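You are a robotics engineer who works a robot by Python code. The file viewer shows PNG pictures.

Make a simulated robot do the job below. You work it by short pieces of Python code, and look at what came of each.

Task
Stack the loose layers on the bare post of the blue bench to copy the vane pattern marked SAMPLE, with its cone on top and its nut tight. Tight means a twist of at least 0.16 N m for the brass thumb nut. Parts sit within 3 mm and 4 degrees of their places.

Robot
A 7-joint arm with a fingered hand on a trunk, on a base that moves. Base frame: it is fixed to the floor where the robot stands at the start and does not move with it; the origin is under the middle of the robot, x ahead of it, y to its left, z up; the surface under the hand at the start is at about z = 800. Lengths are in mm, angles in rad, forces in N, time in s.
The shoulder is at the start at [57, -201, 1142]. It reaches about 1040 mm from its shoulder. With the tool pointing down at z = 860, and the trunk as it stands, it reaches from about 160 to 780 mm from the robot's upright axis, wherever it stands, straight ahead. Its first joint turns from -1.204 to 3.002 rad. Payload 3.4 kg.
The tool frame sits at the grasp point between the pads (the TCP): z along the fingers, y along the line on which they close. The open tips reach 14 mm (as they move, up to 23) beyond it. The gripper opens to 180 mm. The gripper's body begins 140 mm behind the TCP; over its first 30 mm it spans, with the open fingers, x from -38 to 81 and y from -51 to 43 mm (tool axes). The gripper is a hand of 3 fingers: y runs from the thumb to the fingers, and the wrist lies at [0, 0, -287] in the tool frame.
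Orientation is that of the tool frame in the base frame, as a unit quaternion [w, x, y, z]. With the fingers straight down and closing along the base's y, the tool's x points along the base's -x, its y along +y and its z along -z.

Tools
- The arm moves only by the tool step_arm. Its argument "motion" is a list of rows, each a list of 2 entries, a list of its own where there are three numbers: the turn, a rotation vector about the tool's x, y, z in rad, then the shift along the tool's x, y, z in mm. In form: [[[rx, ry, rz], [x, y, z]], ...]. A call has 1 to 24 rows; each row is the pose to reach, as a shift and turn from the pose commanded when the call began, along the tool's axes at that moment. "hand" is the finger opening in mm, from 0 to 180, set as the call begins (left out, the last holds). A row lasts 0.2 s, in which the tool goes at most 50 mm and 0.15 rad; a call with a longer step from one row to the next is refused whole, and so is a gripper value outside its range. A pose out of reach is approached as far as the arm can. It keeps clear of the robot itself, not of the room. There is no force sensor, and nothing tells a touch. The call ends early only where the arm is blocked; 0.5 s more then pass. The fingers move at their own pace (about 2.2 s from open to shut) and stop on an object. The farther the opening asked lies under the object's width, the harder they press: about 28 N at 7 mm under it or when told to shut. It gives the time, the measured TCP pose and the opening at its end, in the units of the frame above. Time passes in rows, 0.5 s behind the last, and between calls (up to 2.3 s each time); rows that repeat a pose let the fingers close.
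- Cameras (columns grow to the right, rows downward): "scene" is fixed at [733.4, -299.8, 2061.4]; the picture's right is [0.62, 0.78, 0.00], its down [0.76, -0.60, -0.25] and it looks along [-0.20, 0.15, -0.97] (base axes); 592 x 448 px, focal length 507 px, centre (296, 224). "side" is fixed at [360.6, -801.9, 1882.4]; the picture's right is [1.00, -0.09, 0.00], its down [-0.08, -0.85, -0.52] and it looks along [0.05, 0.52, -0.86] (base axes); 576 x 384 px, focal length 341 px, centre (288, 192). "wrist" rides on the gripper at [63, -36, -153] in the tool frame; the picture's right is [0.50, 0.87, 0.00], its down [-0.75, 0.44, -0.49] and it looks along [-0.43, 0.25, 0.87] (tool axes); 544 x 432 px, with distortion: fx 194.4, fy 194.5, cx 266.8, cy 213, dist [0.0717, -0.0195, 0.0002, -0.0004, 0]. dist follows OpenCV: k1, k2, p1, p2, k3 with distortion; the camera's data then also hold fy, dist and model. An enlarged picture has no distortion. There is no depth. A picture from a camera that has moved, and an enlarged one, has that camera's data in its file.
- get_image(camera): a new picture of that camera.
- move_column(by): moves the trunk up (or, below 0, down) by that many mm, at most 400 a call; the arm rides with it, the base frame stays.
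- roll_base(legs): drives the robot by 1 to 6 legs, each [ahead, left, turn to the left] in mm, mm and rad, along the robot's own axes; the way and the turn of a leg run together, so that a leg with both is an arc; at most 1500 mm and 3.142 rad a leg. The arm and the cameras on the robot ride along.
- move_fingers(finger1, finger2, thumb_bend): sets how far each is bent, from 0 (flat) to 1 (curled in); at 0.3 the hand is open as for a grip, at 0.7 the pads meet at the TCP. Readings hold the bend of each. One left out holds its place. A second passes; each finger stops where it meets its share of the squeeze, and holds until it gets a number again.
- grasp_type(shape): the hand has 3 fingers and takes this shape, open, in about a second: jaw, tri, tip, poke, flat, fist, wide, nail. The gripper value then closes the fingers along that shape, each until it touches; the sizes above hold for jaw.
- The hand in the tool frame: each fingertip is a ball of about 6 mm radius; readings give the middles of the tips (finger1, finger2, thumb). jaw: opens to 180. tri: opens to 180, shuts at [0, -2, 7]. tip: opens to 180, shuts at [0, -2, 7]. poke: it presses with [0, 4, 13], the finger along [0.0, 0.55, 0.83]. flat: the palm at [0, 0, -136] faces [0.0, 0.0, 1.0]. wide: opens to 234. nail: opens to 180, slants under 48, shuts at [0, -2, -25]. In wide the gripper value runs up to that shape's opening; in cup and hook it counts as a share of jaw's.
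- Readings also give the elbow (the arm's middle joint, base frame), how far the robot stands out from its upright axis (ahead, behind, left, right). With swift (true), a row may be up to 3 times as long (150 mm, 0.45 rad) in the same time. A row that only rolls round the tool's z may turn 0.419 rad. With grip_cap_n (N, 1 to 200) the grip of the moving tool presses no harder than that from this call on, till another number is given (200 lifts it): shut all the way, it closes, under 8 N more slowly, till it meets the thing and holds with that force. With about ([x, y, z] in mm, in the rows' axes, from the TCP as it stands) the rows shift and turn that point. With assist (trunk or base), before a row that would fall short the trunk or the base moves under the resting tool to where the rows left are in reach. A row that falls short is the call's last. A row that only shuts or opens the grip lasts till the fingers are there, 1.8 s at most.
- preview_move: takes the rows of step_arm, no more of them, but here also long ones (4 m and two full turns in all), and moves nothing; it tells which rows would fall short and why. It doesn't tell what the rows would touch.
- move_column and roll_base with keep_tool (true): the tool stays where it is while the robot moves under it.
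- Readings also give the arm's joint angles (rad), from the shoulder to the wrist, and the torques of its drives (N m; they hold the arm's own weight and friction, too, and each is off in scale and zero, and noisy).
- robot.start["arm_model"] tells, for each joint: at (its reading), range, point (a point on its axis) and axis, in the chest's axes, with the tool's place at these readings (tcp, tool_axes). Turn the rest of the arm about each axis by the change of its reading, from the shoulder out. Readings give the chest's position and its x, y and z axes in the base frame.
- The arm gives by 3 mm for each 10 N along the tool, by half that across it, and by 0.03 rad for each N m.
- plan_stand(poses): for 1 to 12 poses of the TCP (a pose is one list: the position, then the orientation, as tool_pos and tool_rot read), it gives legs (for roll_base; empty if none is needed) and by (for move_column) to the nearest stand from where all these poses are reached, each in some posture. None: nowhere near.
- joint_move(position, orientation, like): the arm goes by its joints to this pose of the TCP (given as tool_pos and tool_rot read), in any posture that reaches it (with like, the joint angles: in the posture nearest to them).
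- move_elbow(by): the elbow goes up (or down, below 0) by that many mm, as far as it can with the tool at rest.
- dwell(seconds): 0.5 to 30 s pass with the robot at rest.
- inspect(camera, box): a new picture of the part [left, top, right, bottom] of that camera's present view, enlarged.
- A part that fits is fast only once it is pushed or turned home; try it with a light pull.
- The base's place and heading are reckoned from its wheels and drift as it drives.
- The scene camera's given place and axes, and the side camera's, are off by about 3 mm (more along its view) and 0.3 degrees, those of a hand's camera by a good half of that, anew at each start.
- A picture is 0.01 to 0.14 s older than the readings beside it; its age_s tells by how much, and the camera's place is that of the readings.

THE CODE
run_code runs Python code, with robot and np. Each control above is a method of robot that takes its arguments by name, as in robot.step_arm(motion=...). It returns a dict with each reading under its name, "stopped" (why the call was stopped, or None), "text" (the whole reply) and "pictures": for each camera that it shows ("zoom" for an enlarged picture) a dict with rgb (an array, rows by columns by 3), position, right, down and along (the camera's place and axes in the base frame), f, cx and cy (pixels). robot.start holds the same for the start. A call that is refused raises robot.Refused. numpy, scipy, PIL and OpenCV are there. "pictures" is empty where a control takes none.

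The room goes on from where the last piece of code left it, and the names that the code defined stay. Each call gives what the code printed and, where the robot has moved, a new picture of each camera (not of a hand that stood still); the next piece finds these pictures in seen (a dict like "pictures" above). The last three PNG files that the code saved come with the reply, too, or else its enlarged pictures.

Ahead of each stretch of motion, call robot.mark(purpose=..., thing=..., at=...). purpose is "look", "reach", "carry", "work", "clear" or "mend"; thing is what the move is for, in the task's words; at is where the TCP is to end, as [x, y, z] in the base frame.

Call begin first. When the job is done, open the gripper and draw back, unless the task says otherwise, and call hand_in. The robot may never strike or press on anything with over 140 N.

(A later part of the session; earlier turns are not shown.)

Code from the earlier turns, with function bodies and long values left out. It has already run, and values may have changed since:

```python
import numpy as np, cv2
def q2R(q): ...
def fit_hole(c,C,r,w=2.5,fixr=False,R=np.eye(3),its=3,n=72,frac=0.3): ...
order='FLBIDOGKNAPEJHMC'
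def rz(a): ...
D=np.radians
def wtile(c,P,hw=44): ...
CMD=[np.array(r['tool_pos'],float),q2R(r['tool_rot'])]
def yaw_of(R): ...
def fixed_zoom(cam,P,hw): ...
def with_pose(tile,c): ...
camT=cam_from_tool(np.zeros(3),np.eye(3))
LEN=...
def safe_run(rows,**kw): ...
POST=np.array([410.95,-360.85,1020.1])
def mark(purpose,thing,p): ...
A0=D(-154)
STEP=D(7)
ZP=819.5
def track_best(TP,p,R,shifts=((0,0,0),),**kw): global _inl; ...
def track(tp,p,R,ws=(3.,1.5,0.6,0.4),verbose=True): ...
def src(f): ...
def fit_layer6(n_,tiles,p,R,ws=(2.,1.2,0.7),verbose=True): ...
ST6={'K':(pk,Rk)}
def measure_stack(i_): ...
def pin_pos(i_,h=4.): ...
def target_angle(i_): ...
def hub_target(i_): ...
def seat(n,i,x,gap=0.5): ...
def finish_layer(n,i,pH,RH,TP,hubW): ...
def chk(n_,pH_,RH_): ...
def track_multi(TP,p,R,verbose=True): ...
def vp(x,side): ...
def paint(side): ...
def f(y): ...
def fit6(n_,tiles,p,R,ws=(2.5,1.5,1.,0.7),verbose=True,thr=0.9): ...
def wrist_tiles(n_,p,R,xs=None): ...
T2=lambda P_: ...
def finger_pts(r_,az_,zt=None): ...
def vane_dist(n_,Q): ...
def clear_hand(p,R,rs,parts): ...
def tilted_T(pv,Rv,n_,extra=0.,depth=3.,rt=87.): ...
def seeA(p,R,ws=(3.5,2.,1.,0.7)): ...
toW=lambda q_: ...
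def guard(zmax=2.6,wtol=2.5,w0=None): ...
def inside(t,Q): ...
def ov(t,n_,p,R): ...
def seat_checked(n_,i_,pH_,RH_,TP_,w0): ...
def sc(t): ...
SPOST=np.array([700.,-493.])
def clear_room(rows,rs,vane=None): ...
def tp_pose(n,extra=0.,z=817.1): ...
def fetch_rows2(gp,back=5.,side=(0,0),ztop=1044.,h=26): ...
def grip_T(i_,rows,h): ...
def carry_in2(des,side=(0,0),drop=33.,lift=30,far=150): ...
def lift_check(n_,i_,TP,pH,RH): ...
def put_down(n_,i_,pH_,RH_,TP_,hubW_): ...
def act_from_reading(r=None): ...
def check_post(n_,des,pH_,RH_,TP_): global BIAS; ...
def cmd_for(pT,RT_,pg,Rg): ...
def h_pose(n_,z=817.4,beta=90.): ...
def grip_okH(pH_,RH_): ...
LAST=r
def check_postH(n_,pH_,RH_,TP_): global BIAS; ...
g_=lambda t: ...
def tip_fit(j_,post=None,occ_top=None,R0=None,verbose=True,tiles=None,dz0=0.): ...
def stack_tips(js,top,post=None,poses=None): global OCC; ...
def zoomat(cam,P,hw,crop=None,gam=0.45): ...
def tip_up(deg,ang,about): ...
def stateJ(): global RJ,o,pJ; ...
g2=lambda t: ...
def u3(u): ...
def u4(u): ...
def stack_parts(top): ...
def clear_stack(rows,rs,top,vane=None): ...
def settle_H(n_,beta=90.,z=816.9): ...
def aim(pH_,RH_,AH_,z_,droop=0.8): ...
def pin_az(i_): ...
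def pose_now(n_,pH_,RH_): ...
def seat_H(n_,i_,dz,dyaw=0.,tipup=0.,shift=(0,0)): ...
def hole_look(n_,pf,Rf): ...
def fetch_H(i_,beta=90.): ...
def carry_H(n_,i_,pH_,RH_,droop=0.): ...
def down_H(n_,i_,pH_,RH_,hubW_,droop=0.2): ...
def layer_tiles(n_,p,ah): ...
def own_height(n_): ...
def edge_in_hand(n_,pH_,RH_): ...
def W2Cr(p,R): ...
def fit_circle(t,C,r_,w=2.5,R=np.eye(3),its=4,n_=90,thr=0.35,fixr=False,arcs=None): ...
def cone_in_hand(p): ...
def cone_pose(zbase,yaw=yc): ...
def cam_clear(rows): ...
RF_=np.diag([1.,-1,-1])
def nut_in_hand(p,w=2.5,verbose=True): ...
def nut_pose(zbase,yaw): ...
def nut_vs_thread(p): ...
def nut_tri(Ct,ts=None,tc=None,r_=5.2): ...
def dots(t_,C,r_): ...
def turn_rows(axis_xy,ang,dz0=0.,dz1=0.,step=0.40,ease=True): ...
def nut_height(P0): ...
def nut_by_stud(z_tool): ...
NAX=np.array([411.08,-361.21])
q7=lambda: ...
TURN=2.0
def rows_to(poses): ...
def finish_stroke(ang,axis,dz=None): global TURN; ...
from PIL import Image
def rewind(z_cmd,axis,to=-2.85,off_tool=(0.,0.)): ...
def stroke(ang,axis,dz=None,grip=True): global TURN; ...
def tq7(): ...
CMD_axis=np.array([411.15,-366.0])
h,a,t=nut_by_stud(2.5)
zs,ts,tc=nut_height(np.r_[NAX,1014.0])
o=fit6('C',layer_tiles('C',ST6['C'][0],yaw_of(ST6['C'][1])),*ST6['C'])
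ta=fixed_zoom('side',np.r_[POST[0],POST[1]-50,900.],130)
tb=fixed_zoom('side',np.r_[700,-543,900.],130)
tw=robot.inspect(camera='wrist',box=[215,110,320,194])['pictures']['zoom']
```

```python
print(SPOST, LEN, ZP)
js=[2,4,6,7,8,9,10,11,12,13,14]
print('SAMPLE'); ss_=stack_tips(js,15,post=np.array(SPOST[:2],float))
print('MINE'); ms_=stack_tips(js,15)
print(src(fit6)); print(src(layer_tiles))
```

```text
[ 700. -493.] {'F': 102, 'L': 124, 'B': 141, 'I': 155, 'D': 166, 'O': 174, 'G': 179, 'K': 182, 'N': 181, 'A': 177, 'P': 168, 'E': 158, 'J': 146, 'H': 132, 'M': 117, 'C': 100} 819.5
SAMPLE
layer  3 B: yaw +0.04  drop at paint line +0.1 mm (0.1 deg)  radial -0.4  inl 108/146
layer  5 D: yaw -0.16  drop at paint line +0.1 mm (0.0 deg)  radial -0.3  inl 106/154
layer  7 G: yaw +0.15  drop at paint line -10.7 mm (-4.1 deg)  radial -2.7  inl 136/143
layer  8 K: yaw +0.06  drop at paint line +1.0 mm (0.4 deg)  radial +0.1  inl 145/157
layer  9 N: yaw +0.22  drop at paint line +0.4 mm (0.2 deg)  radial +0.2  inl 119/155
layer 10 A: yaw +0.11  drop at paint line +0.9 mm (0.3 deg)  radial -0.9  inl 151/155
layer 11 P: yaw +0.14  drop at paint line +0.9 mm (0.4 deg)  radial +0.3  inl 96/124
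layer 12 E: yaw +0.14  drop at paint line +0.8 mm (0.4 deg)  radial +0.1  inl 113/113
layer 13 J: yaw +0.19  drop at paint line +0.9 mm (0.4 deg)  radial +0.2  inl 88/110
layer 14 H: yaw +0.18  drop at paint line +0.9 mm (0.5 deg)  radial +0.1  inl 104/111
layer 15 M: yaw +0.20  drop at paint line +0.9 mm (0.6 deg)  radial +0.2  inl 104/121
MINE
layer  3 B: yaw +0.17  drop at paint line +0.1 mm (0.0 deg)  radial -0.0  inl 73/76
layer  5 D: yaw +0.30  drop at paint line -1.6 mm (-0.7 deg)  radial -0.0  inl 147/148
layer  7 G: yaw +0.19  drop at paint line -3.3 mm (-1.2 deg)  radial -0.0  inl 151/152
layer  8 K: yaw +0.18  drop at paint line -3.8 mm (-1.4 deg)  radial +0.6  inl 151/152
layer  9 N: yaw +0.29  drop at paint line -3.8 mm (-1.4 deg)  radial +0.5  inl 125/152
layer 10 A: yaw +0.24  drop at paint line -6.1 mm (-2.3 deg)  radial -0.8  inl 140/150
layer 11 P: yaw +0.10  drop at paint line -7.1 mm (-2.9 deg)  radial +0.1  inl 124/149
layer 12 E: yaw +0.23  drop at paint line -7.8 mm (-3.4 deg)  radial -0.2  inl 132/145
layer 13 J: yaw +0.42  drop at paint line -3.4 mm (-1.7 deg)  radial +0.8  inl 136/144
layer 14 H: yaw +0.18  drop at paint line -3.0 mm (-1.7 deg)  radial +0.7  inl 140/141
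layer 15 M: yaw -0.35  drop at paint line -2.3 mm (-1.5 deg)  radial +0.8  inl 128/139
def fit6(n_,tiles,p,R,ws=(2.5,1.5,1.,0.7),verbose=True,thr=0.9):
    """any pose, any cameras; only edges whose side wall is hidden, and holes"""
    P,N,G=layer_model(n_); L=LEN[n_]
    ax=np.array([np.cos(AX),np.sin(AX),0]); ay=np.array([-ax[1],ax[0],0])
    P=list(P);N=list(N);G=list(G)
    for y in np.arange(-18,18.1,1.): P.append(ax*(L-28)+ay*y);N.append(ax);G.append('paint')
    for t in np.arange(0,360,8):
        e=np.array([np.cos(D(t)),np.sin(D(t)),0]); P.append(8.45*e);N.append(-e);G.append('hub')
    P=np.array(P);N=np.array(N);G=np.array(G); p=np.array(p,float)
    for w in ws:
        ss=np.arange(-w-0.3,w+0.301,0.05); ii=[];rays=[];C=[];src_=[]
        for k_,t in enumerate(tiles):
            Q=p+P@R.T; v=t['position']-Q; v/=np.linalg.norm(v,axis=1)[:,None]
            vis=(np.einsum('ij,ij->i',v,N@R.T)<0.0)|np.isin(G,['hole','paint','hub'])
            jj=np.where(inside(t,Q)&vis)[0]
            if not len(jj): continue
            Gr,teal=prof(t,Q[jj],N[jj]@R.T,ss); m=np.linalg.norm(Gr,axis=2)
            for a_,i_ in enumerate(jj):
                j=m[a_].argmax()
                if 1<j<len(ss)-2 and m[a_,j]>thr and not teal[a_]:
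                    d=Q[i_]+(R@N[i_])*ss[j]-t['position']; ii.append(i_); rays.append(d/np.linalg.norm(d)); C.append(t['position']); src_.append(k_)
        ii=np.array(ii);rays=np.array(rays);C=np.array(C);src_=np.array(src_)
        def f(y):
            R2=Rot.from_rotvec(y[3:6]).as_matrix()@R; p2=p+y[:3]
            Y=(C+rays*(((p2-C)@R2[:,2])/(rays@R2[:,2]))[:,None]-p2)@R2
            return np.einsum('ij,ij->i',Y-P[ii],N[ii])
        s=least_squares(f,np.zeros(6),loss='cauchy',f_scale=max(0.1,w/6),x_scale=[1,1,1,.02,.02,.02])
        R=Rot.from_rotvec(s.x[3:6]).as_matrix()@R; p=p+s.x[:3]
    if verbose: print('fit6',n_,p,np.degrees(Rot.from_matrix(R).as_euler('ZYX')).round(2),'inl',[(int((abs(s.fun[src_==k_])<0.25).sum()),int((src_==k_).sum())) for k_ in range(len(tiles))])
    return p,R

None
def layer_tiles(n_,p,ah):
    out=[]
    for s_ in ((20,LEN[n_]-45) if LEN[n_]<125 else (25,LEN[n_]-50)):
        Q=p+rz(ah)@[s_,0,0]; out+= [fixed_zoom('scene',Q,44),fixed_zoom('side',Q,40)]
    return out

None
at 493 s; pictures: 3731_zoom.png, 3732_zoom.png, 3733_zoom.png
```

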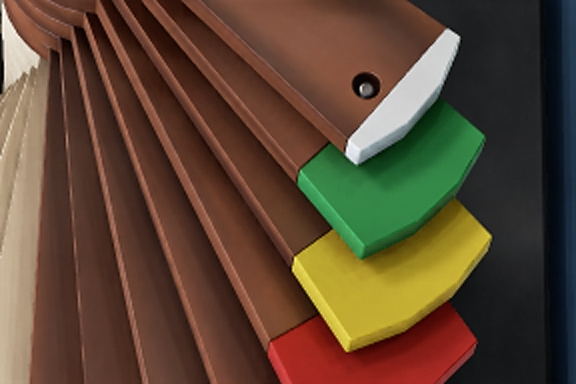

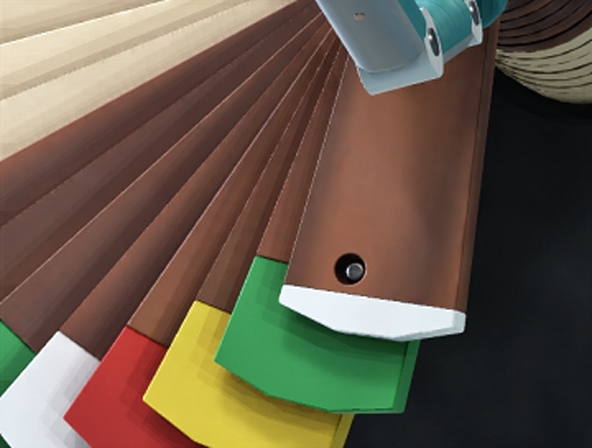

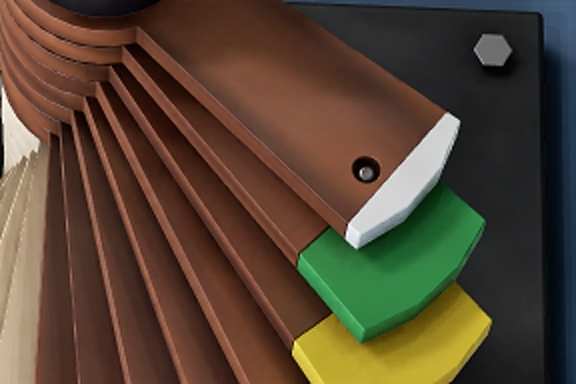

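```python
t_before=with_pose(wtile(camT,np.array([-0.6,0.4,2.5]),hw=26),camT)
sb=fixed_zoom('side',np.r_[NAX,1010.],10)
rw=turn_rows(CMD_axis,0.27,dz1=-0.05,step=0.10)
mark('work','brass thumb nut',rw[-1][0]); r=safe_run(rw); TURN+=0.27; print('tq',tq7())
t_after=with_pose(wtile(camT,np.array([-0.6,0.4,2.5]),hw=26),camT)
sa=fixed_zoom('side',np.r_[NAX,1010.],10)
o=fit6('C',layer_tiles('C',ST6['C'][0],yaw_of(ST6['C'][1])),*ST6['C'])
ms2=stack_tips([4,6,7,8,12,13,14],15)
zs,ts,tc=nut_height(np.r_[NAX,1014.0])
Image.fromarray(np.hstack([t_before['rgb'],t_after['rgb']])).save('a.png'); Image.fromarray(np.hstack([sb['rgb'],sa['rgb']])).save('b.png')
```

```text
t 494.1 stop None pos [404.9, -370.1, 1014.9] yaw 109.79 z-axis [-0.0061, 0.0018] w 12.5 tips [[-21.6, -1.0, -5.5], [-6.5, -17.7, -2.7], [-0.6, -10.7, 3.3]]
   q [1.372, 1.789, -1.3, 2.089, 1.632, -1.604, -0.037] tq [9.45, 0.23, 13.92, 2.34, -0.31, 3.48, 0.04] elbow [36.0, -375.8, 1297.3] chest [67.6, 199.8, 1275.9] base [58.3, 211.3, 0.003]
   rows 4 meas-cmd [-6.25 -4.1   0.49] [0.0018, 0.0061, -0.0092]
tq 0.04
fit6 C [ 411.33 -361.29  979.3 ] [-50.     1.56   1.29] inl [(73, 108), (68, 108), (79, 110), (70, 111)]
layer  5 D: yaw +0.27  drop at paint line -1.6 mm (-0.6 deg)  radial -0.0  inl 148/148
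layer  7 G: yaw +0.14  drop at paint line -3.2 mm (-1.2 deg)  radial -0.0  inl 153/152
layer  8 K: yaw +0.12  drop at paint line -3.8 mm (-1.4 deg)  radial +0.6  inl 151/152
layer  9 N: yaw +0.21  drop at paint line -3.7 mm (-1.4 deg)  radial +0.5  inl 123/152
layer 13 J: yaw +0.34  drop at paint line -3.3 mm (-1.6 deg)  radial +0.8  inl 136/144
layer 14 H: yaw +0.02  drop at paint line -3.0 mm (-1.7 deg)  radial +0.7  inl 141/142
layer 15 M: yaw -0.50  drop at paint line -2.3 mm (-1.5 deg)  radial +0.8  inl 135/140
   nut top by outer edge [('side', 1013.88, 27, 14.36), ('scene', 1013.31, 25, 14.69)]
at 494 s; pictures: scene, wrist, side, a.png, b.png
```

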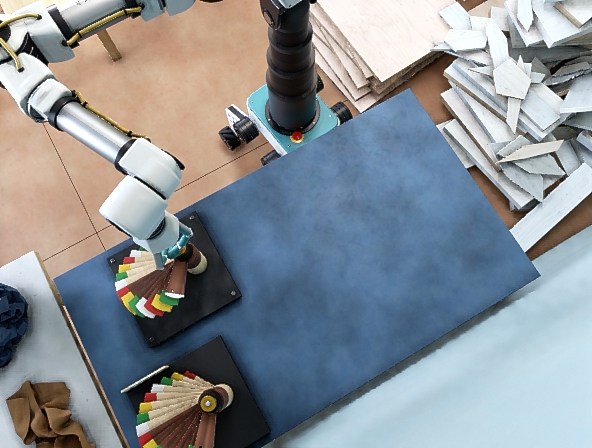

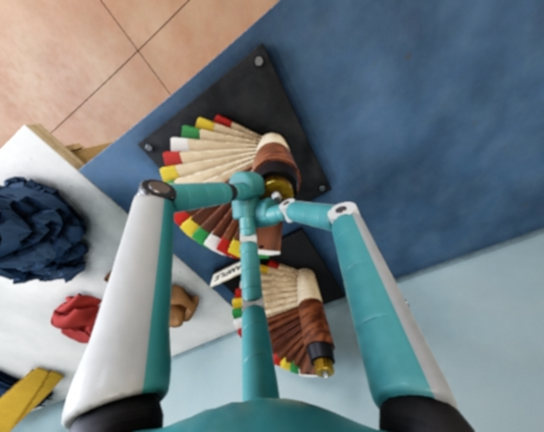

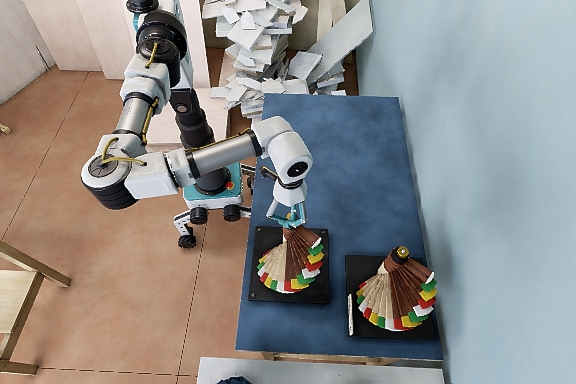

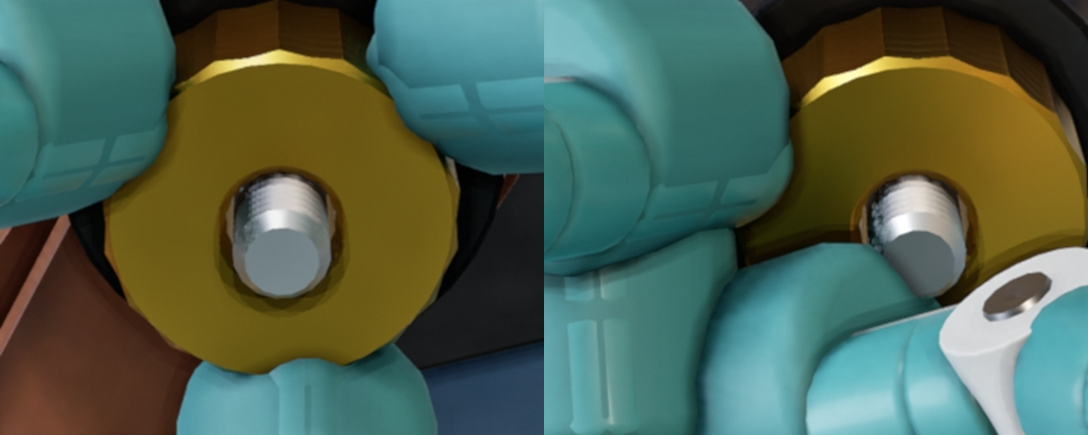

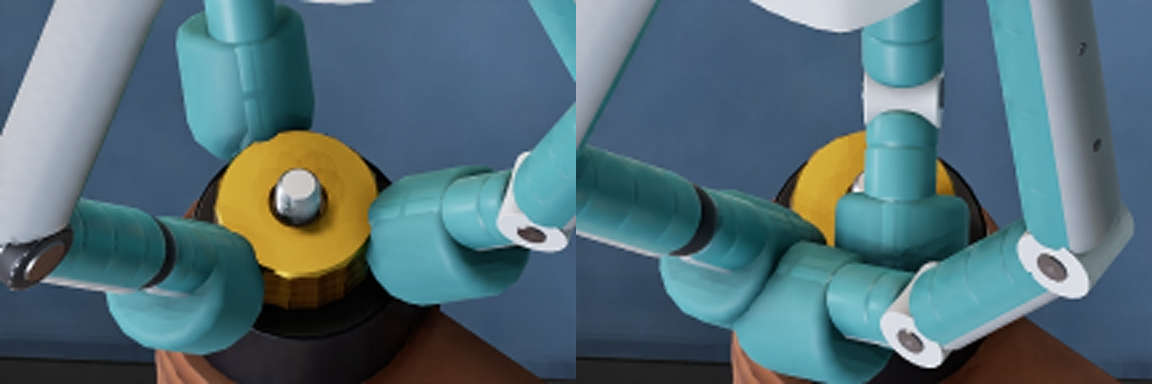

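```python
p0=CMD[0].copy(); R0=CMD[1].copy()
rw=[(p0+[-1.5,-1.,0.],R0),(p0+[-2,-1.5,3.],R0),(p0+[-2,-1.5,10.],R0),(p0+[-1,-1,19.],R0),(p0+[0,0,25.],R0)]
mark('mend','brass thumb nut',rw[-1][0]); r=safe_run(rw,grip_cap_n=3)
sa=fixed_zoom('side',np.r_[NAX,1010.],10)
zs,ts,tc=nut_height(np.r_[NAX,1014.0])
Image.fromarray(np.hstack([sb['rgb'],sa['rgb']])).save('b.png')
```

```text
t 496.2 stop None pos [408.9, -364.7, 1041.6] yaw 110.04 z-axis [0.0033, -0.0023] w 13.9 tips [[11.9, 7.8, 7.3], [-12.2, 6.7, 8.3], [-0.3, -12.6, 7.3]]
   q [1.391, 1.778, -1.244, 2.086, 1.662, -1.663, -0.033] tq [5.27, 4.85, 10.0, 0.48, -0.99, 0.0, 0.02] elbow [39.7, -372.3, 1295.5] chest [68.3, 202.6, 1276.0] base [58.5, 211.4, 0.003]
   rows 5 meas-cmd [-2.25  1.3   2.19] [-0.0023, -0.0033, -0.0048]
   nut top by outer edge [('side', 1013.34, 32, 14.67)]
at 496 s; pictures: scene, wrist, side, b.png
```

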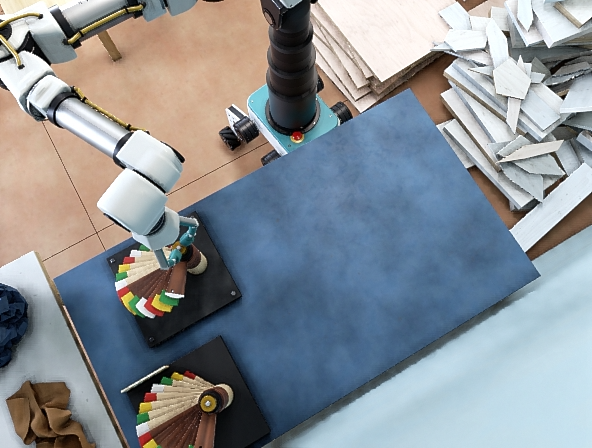

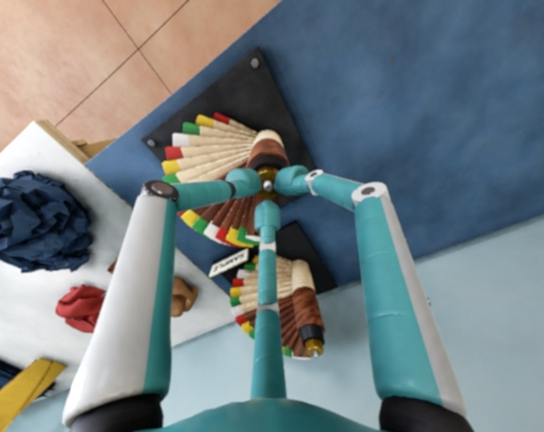

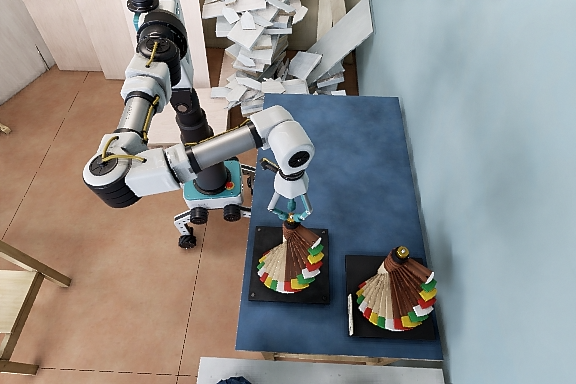

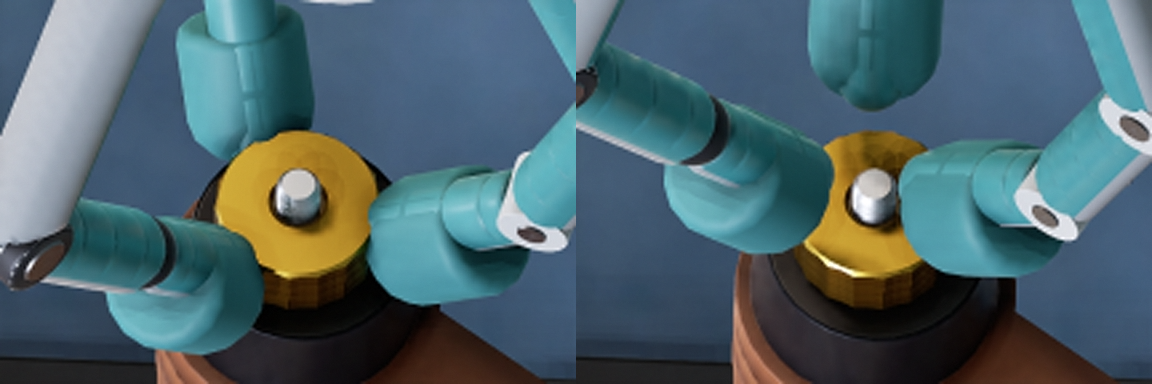

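```python
import cv2
def topview(t,P,R=np.eye(3),hw=17,res=0.06):
    n=int(2*hw/res); g=(np.arange(n)-n/2)*res; X,Y=np.meshgrid(g,-g)
    Q=P+np.stack([X,Y,0*X],-1)@R.T; d=Q-t['position']
    u=t['cx']+t['f']*(d@t['right'])/(d@t['along']); v=t['cy']+t['f']*(d@t['down'])/(d@t['along'])
    return cv2.remap(t['rgb'],u.astype('f4'),v.astype('f4'),cv2.INTER_CUBIC)
def Rt(yaw): 
    c,s=np.cos(D(yaw)),np.sin(D(yaw)); return np.array([[c,s,0],[s,-c,0],[0,0,-1.]])
def enh(im):
    g=im.astype('f4').sum(2); h=cv2.GaussianBlur(g,(0,0),2.)-cv2.GaussianBlur(g,(0,0),12); return np.clip(128+h*22,0,255).astype('u1')
A=topview(t_before,np.array([-0.2,0.2,1.]),Rt(126.51).T); B=topview(t_after,np.array([4.,7.,1.5]),Rt(109.79).T)
tn=with_pose(wtile(camT,np.array([0.,0.,28.]),hw=26),camT); C_=topview(tn,np.array([-0.5,1.,28.]),Rt(110.04).T)
Image.fromarray(np.hstack([A,B,C_])).save('a.png'); Image.fromarray(np.hstack([enh(A),enh(B),enh(C_)])).save('b.png')
Image.fromarray(np.hstack([topview(sb,np.r_[NAX,1014.2]),topview(sa,np.r_[NAX,1014.2])])).save('c.png')
```

```text
at 496 s; pictures: a.png, b.png, c.png
```

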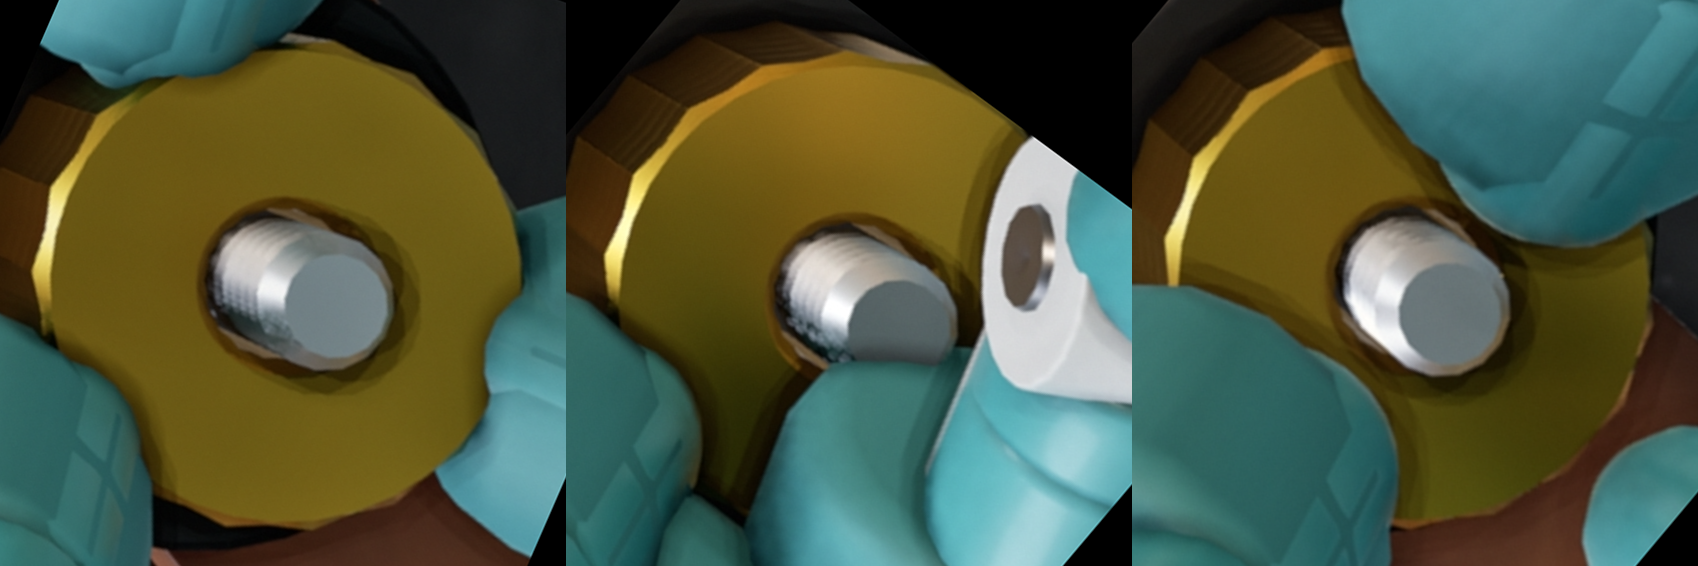

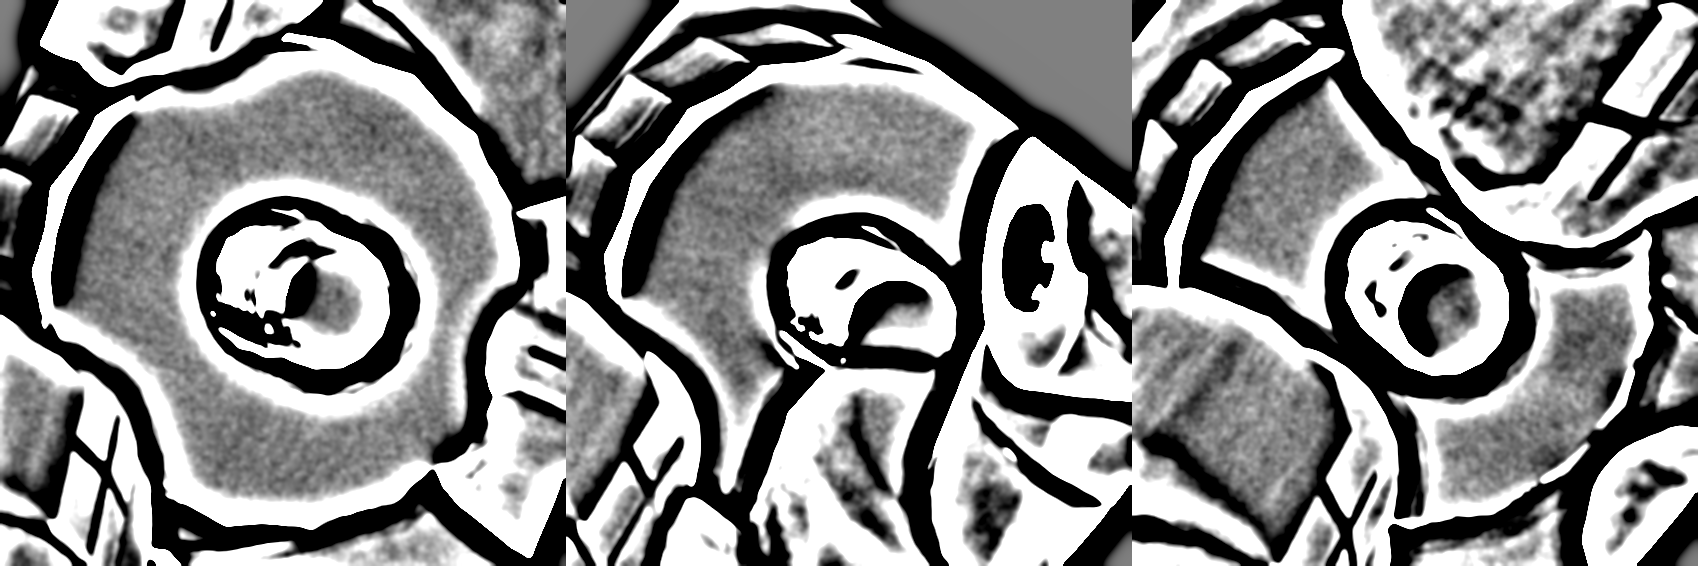

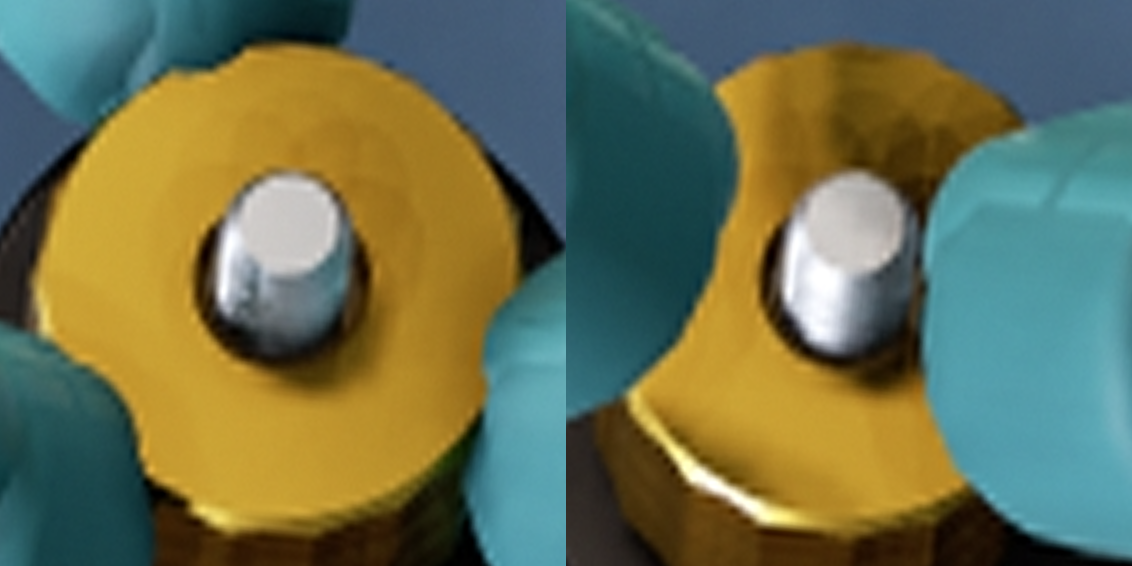

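```python
p0=CMD[0].copy(); R0=CMD[1].copy(); pe=np.r_[CMD_axis,1012.2]
rw=[(p0,R0)]+[(p0+(pe-p0)*f_,R0) for f_ in (0.25,0.6,0.88,1.0)]
mark('mend','brass thumb nut',pe); r=safe_run(rw,hand=44,grip_cap_n=200)
zs,ts,tc=nut_height(np.r_[NAX,1014.0])
t0=with_pose(wtile(camT,np.array([0.,0.,1.]),hw=26),camT)
a=fit_circle(t0,np.array([0,0,1.]),14.3,w=3.,R=RF_); print(a['C'],a['r'],a['inl'])
Image.fromarray(ts['rgb']).save('a.png'); Image.fromarray(t0['rgb']).save('b.png')
```

```text
t 498.1 stop None pos [409.9, -363.9, 1012.2] yaw 110.20 z-axis [0.0021, -0.0039] w 43.7 tips [[25.5, 14.2, 7.1], [-24.2, 14.4, 8.7], [0.1, -29.9, 7.1]]
   q [1.426, 1.777, -1.361, 2.093, 1.616, -1.597, -0.031] tq [6.24, 4.97, 10.03, 0.71, -1.02, -0.03, -0.02] elbow [43.5, -372.4, 1289.9] chest [68.1, 202.8, 1279.3] base [58.5, 211.6, 0.003]
   rows 5 meas-cmd [-1.25  2.1   0.  ] [-0.0039, -0.0021, -0.002]
   nut top by outer edge [('side', 1013.4, 58, 14.54), ('scene', 1015.44, 28, 14.58)]
[-1.11 -0.39  1.  ] 14.756888070583837 67
at 498 s; pictures: scene, wrist, side, a.png, b.png
```

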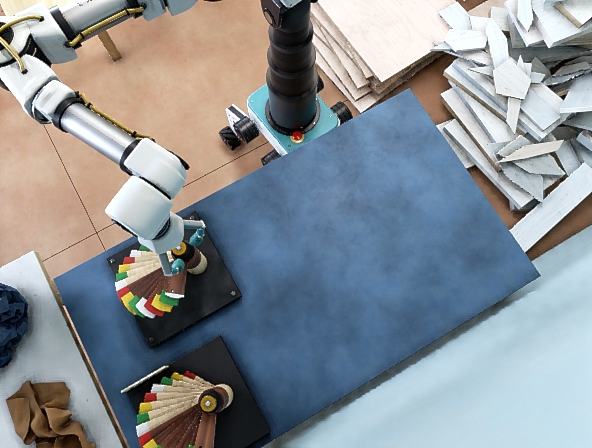

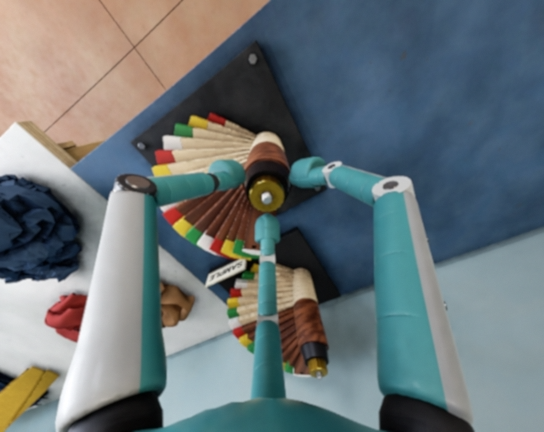

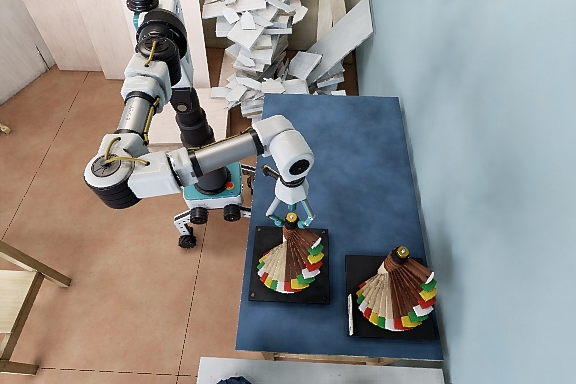

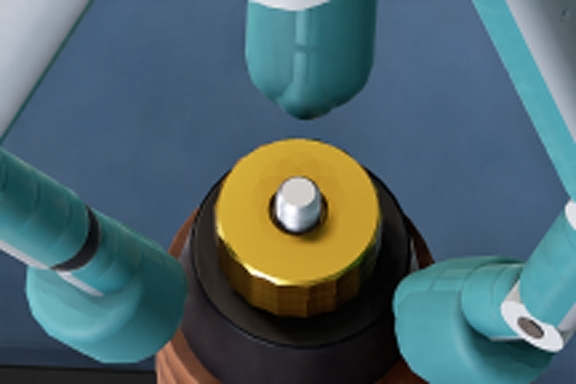

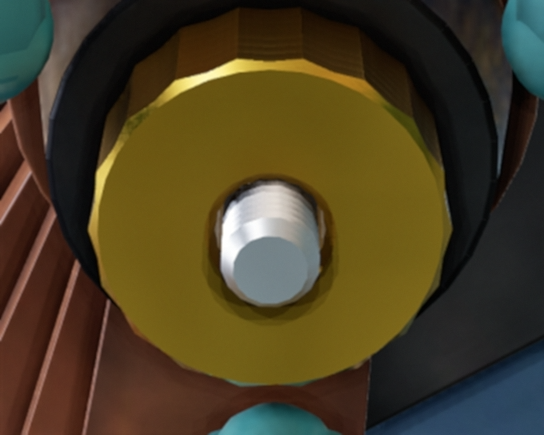

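```python
s0=fixed_zoom('side',np.r_[NAX,1010.],10)
rw=turn_rows(CMD_axis,0.16,step=0.08)
mark('work','brass thumb nut',rw[-1][0]); r=safe_run([(CMD[0].copy(),CMD[1].copy())]+rw,hand=14); print('tq',tq7())
s1=fixed_zoom('side',np.r_[NAX,1010.],10)
t1=with_pose(wtile(camT,np.array([0.,0.,1.]),hw=26),camT)
y1=np.degrees(yaw_of(q2R(LAST['tool_rot'])))
Image.fromarray(np.hstack([topview(s0,np.r_[NAX,1011.2],hw=20,res=0.07),topview(s1,np.r_[NAX,1011.2],hw=20,res=0.07)])).save('a.png')
Image.fromarray(np.hstack([topview(t0,np.array([-1.1,-0.4,1.]),Rt(110.2).T),topview(t1,np.array([-1.1,-0.4,1.]),Rt(y1).T)])).save('b.png')
```

```text
t 500.0 stop None pos [410.2, -366.0, 1012.3] yaw 101.52 z-axis [0.0051, 0.0062] w 27.6 tips [[19.2, 7.2, 7.1], [-11.9, 12.2, 6.9], [0.0, -16.8, 6.5]]
   q [1.419, 1.78, -1.354, 2.086, 1.623, -1.59, 0.108] tq [5.26, 4.35, 10.49, 0.44, -0.7, -0.48, 0.27] elbow [37.7, -372.7, 1294.3] chest [68.6, 201.4, 1278.9] base [58.5, 211.5, 0.003]
   rows 4 meas-cmd [-0.95  0.    0.1 ] [0.0062, -0.0051, 0.0064]
tq 0.27
at 500 s; pictures: scene, wrist, side, a.png, b.png
```

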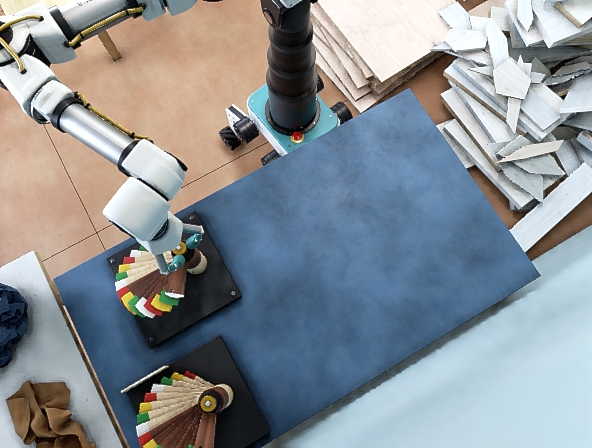

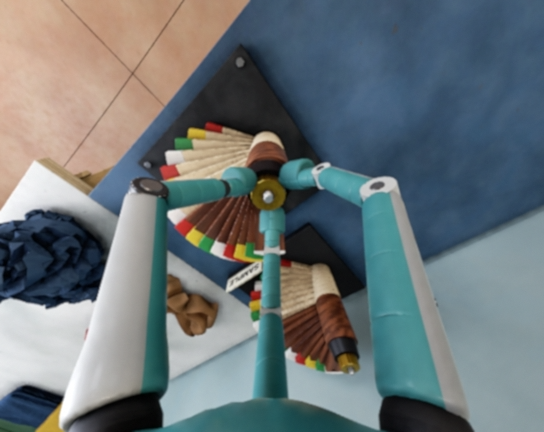

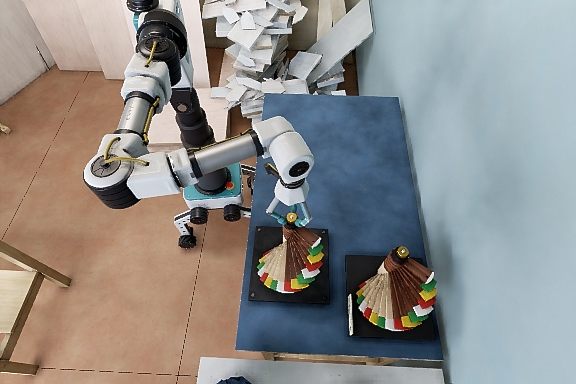

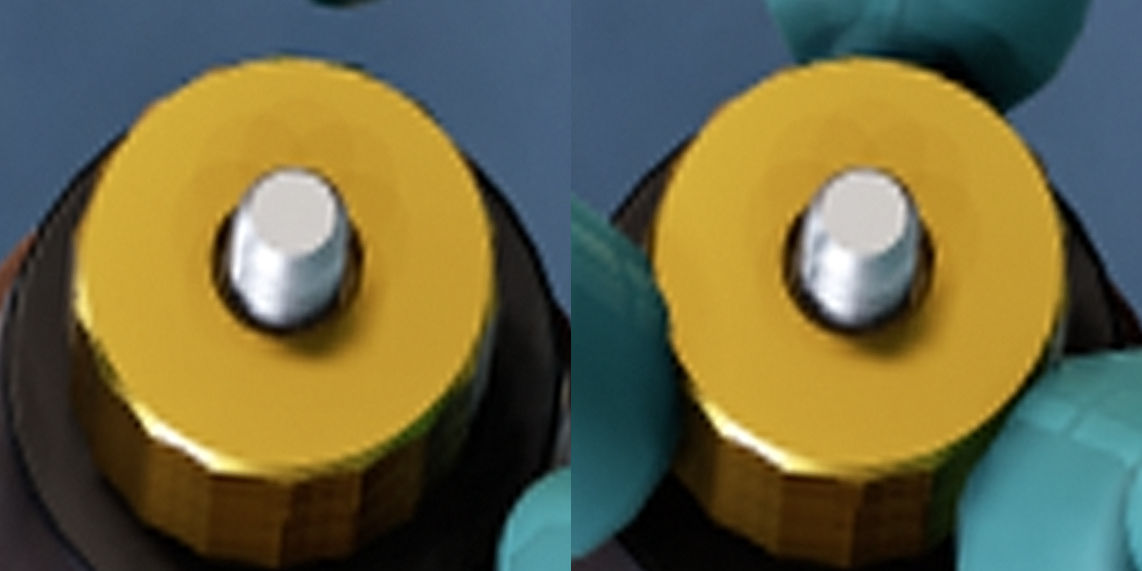

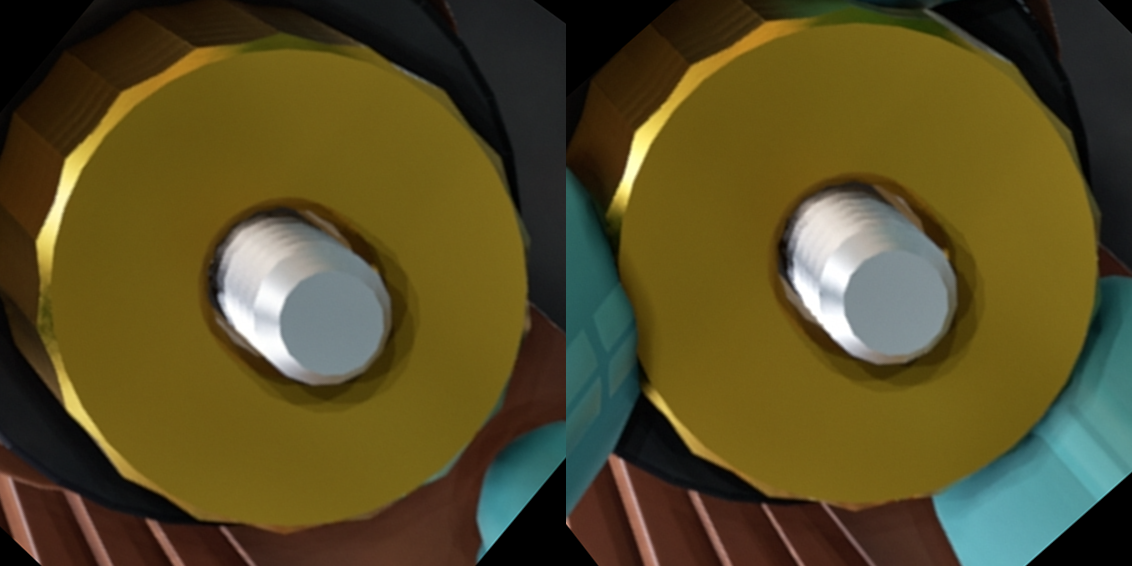

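```python
def stud_over(cam,axis,z0=1014.2):
    t=fixed_zoom(cam,np.r_[axis,z0],12); c=t['position']
    hole=fit_hole(t,np.r_[axis,z0],5.25,1.2,its=3)
    outer=fit_circle(t,np.r_[axis,z0],14.35,w=2.)
    best=None
    for h in np.arange(4,8.1,.5):
        o_=fit_circle(t,outer['C']+[0,0,h],3.0,w=0.7,n_=60)
        if o_ and abs(o_['r']-3.0)<0.3 and (best is None or o_['inl']>best['inl']): best=o_
    res=[]
    for a in (outer,hole):
        if a is None or best is None: res.append(None); continue
        d=best['C']-c; lam=((a['C'][:2]-c[:2])@d[:2])/(d[:2]@d[:2]); res.append((round(float((c+d*lam)[2]-a['C'][2]),2),round(float(a['r']),2),a['inl']))
    print(cam,axis,res,best and (best['inl'],round(float(best['r']),2))); return t
tl=[]
for ax_ in (NAX,np.array(SPOST[:2],float)):
    for cam in ('side','scene'):
        try: tl.append(stud_over(cam,ax_))
        except Exception as e: print(cam,ax_,'ERR',e)
ps=np.r_[SPOST[:2],979.5]; Rs=rz(A0+15*STEP)
o=fit6('C',layer_tiles('C',ps,A0+15*STEP),ps,Rs)
o=fit6('C',layer_tiles('C',ST6['C'][0],yaw_of(ST6['C'][1])),*ST6['C'])
b1=fixed_zoom('scene',np.r_[POST[0],POST[1]+20,870.],50); b2=fixed_zoom('scene',np.r_[700,-473,870.],50)
Image.fromarray(np.hstack([b1['rgb'],b2['rgb']])).save('a.png')
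Image.fromarray(np.hstack([t['rgb'] for t in tl if t['rgb'].shape[0]==384])).save('b.png')
```

```text
side [ 411.08 -361.21] [(7.45, 14.51, 44), (6.43, 5.4, 0.6805555555555556)] (48, 2.96)
scene [ 411.08 -361.21] [None, None] None
side [ 700. -493.] [(7.99, 14.67, 64), (6.87, 5.42, 0.6111111111111112)] (49, 2.99)
scene [ 700. -493.] [None, None] None
fit6 C [ 700.21 -493.04  978.14] [-49.15  -1.25   2.44] inl [(68, 105), (81, 141), (75, 110), (81, 138)]
fit6 C [ 411.05 -361.06  979.12] [-50.22   1.3    1.76] inl [(74, 98), (66, 107), (74, 96), (68, 106)]
at 500 s; pictures: a.png, b.png
```

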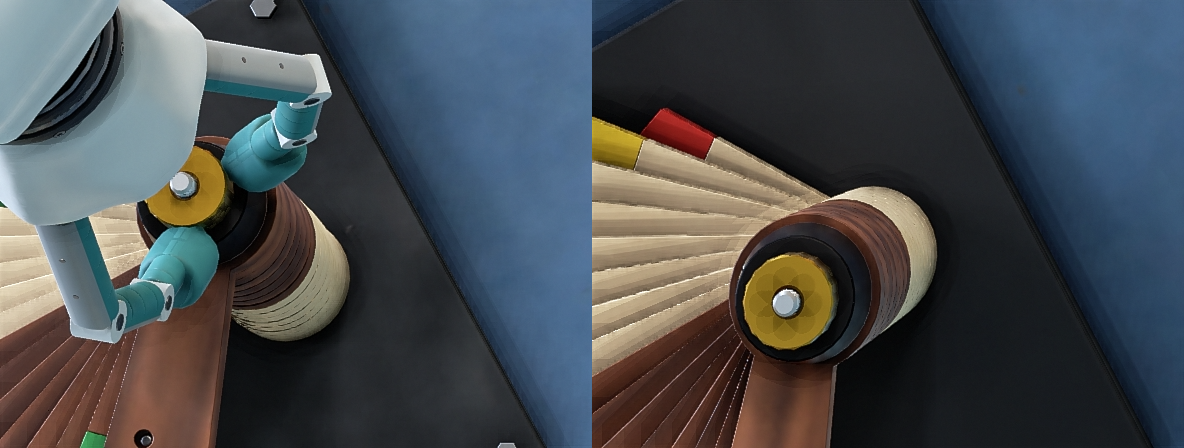

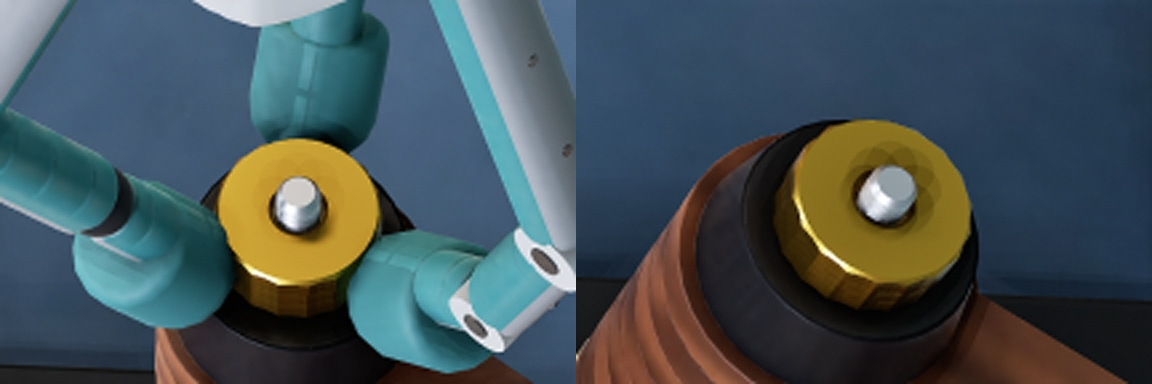

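```python
p0=CMD[0].copy(); R0=CMD[1].copy()
offs=[(0,0,0),(0,0,8),(0,0,26),(-2,6,52),(-6,24,78),(-12,54,96),(-18,88,106),(-22,112,110),(-23,120,110)]
rw=[(p0+np.array(o_,float),R0) for o_ in offs]
mark('clear','brass thumb nut',rw[-1][0]); r=safe_run(rw,hand=60)
m1=fixed_zoom('scene',np.r_[POST[0]-20,POST[1]-70,900.],135); m2=fixed_zoom('side',np.r_[POST[0]-10,POST[1]-60,900.],105); m3=fixed_zoom('side',np.r_[690,-553,900.],105)
Image.fromarray(m1['rgb']).save('a.png'); Image.fromarray(np.hstack([m2['rgb'],m3['rgb']])).save('b.png')
s2=fixed_zoom('side',np.r_[NAX,1010.],10)
Image.fromarray(np.hstack([topview(s1,np.r_[NAX,1011.2],hw=20,res=0.07),topview(s2,np.r_[NAX,1011.2],hw=20,res=0.07)])).save('c.png')
ms3=stack_tips(list(range(0,15)),15)
o=fit6('C',layer_tiles('C',ST6['C'][0],yaw_of(ST6['C'][1])),*ST6['C'])
```

```text
t 503.4 stop None pos [387.5, -244.8, 1123.3] yaw 101.20 z-axis [0.0034, -0.0054] w 60.4 tips [[31.5, 18.1, 6.7], [-32.1, 18.7, 6.7], [0.2, -35.8, 6.8]]
   q [1.574, 1.698, -1.105, 2.342, 1.885, -1.89, 0.501] tq [5.52, 0.89, 8.73, -1.53, -0.83, 0.0, 0.0] elbow [67.2, -374.7, 1292.7] chest [68.0, 202.5, 1278.1] base [58.5, 211.5, 0.003]
   rows 9 meas-cmd [-0.65  1.2   1.1 ] [-0.0054, -0.0034, 0.0008]
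layer  1 F: yaw +0.36  drop at paint line -0.1 mm (-0.1 deg)  radial +0.3  inl 76/90
layer  2 L: yaw +0.27  drop at paint line +0.9 mm (0.5 deg)  radial -0.0  inl 123/130
layer  3 B: yaw +0.11  drop at paint line +0.1 mm (0.1 deg)  radial -0.0  inl 129/143
layer  4 I: yaw +0.13  drop at paint line -0.6 mm (-0.3 deg)  radial +0.5  inl 140/146
layer  5 D: yaw +0.22  drop at paint line -1.6 mm (-0.7 deg)  radial -0.0  inl 147/148
layer  6 O: yaw +0.29  drop at paint line -2.5 mm (-1.0 deg)  radial -0.1  inl 150/149
layer  7 G: yaw +0.08  drop at paint line -3.3 mm (-1.3 deg)  radial +0.1  inl 150/152
layer  8 K: yaw +0.06  drop at paint line -3.9 mm (-1.4 deg)  radial +0.7  inl 152/152
layer  9 N: yaw +0.12  drop at paint line -4.1 mm (-1.5 deg)  radial +0.8  inl 121/153
layer 10 A: yaw +0.06  drop at paint line -6.1 mm (-2.3 deg)  radial -0.6  inl 143/151
layer 11 P: yaw -0.11  drop at paint line -7.2 mm (-2.9 deg)  radial +0.4  inl 127/150
layer 12 E: yaw -0.03  drop at paint line -7.8 mm (-3.4 deg)  radial +0.1  inl 135/146
layer 13 J: yaw +0.16  drop at paint line -3.6 mm (-1.7 deg)  radial +1.1  inl 133/144
layer 14 H: yaw -0.17  drop at paint line -3.3 mm (-1.8 deg)  radial +1.0  inl 138/142
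layer 15 M: yaw -0.70  drop at paint line -2.8 mm (-1.8 deg)  radial +1.0  inl 123/140
fit6 C [ 411.37 -361.32  978.73] [-50.24   1.48   1.65] inl [(93, 146), (89, 138), (91, 129), (86, 137)]
at 503 s; pictures: scene, wrist, side, a.png, b.png, c.png
```

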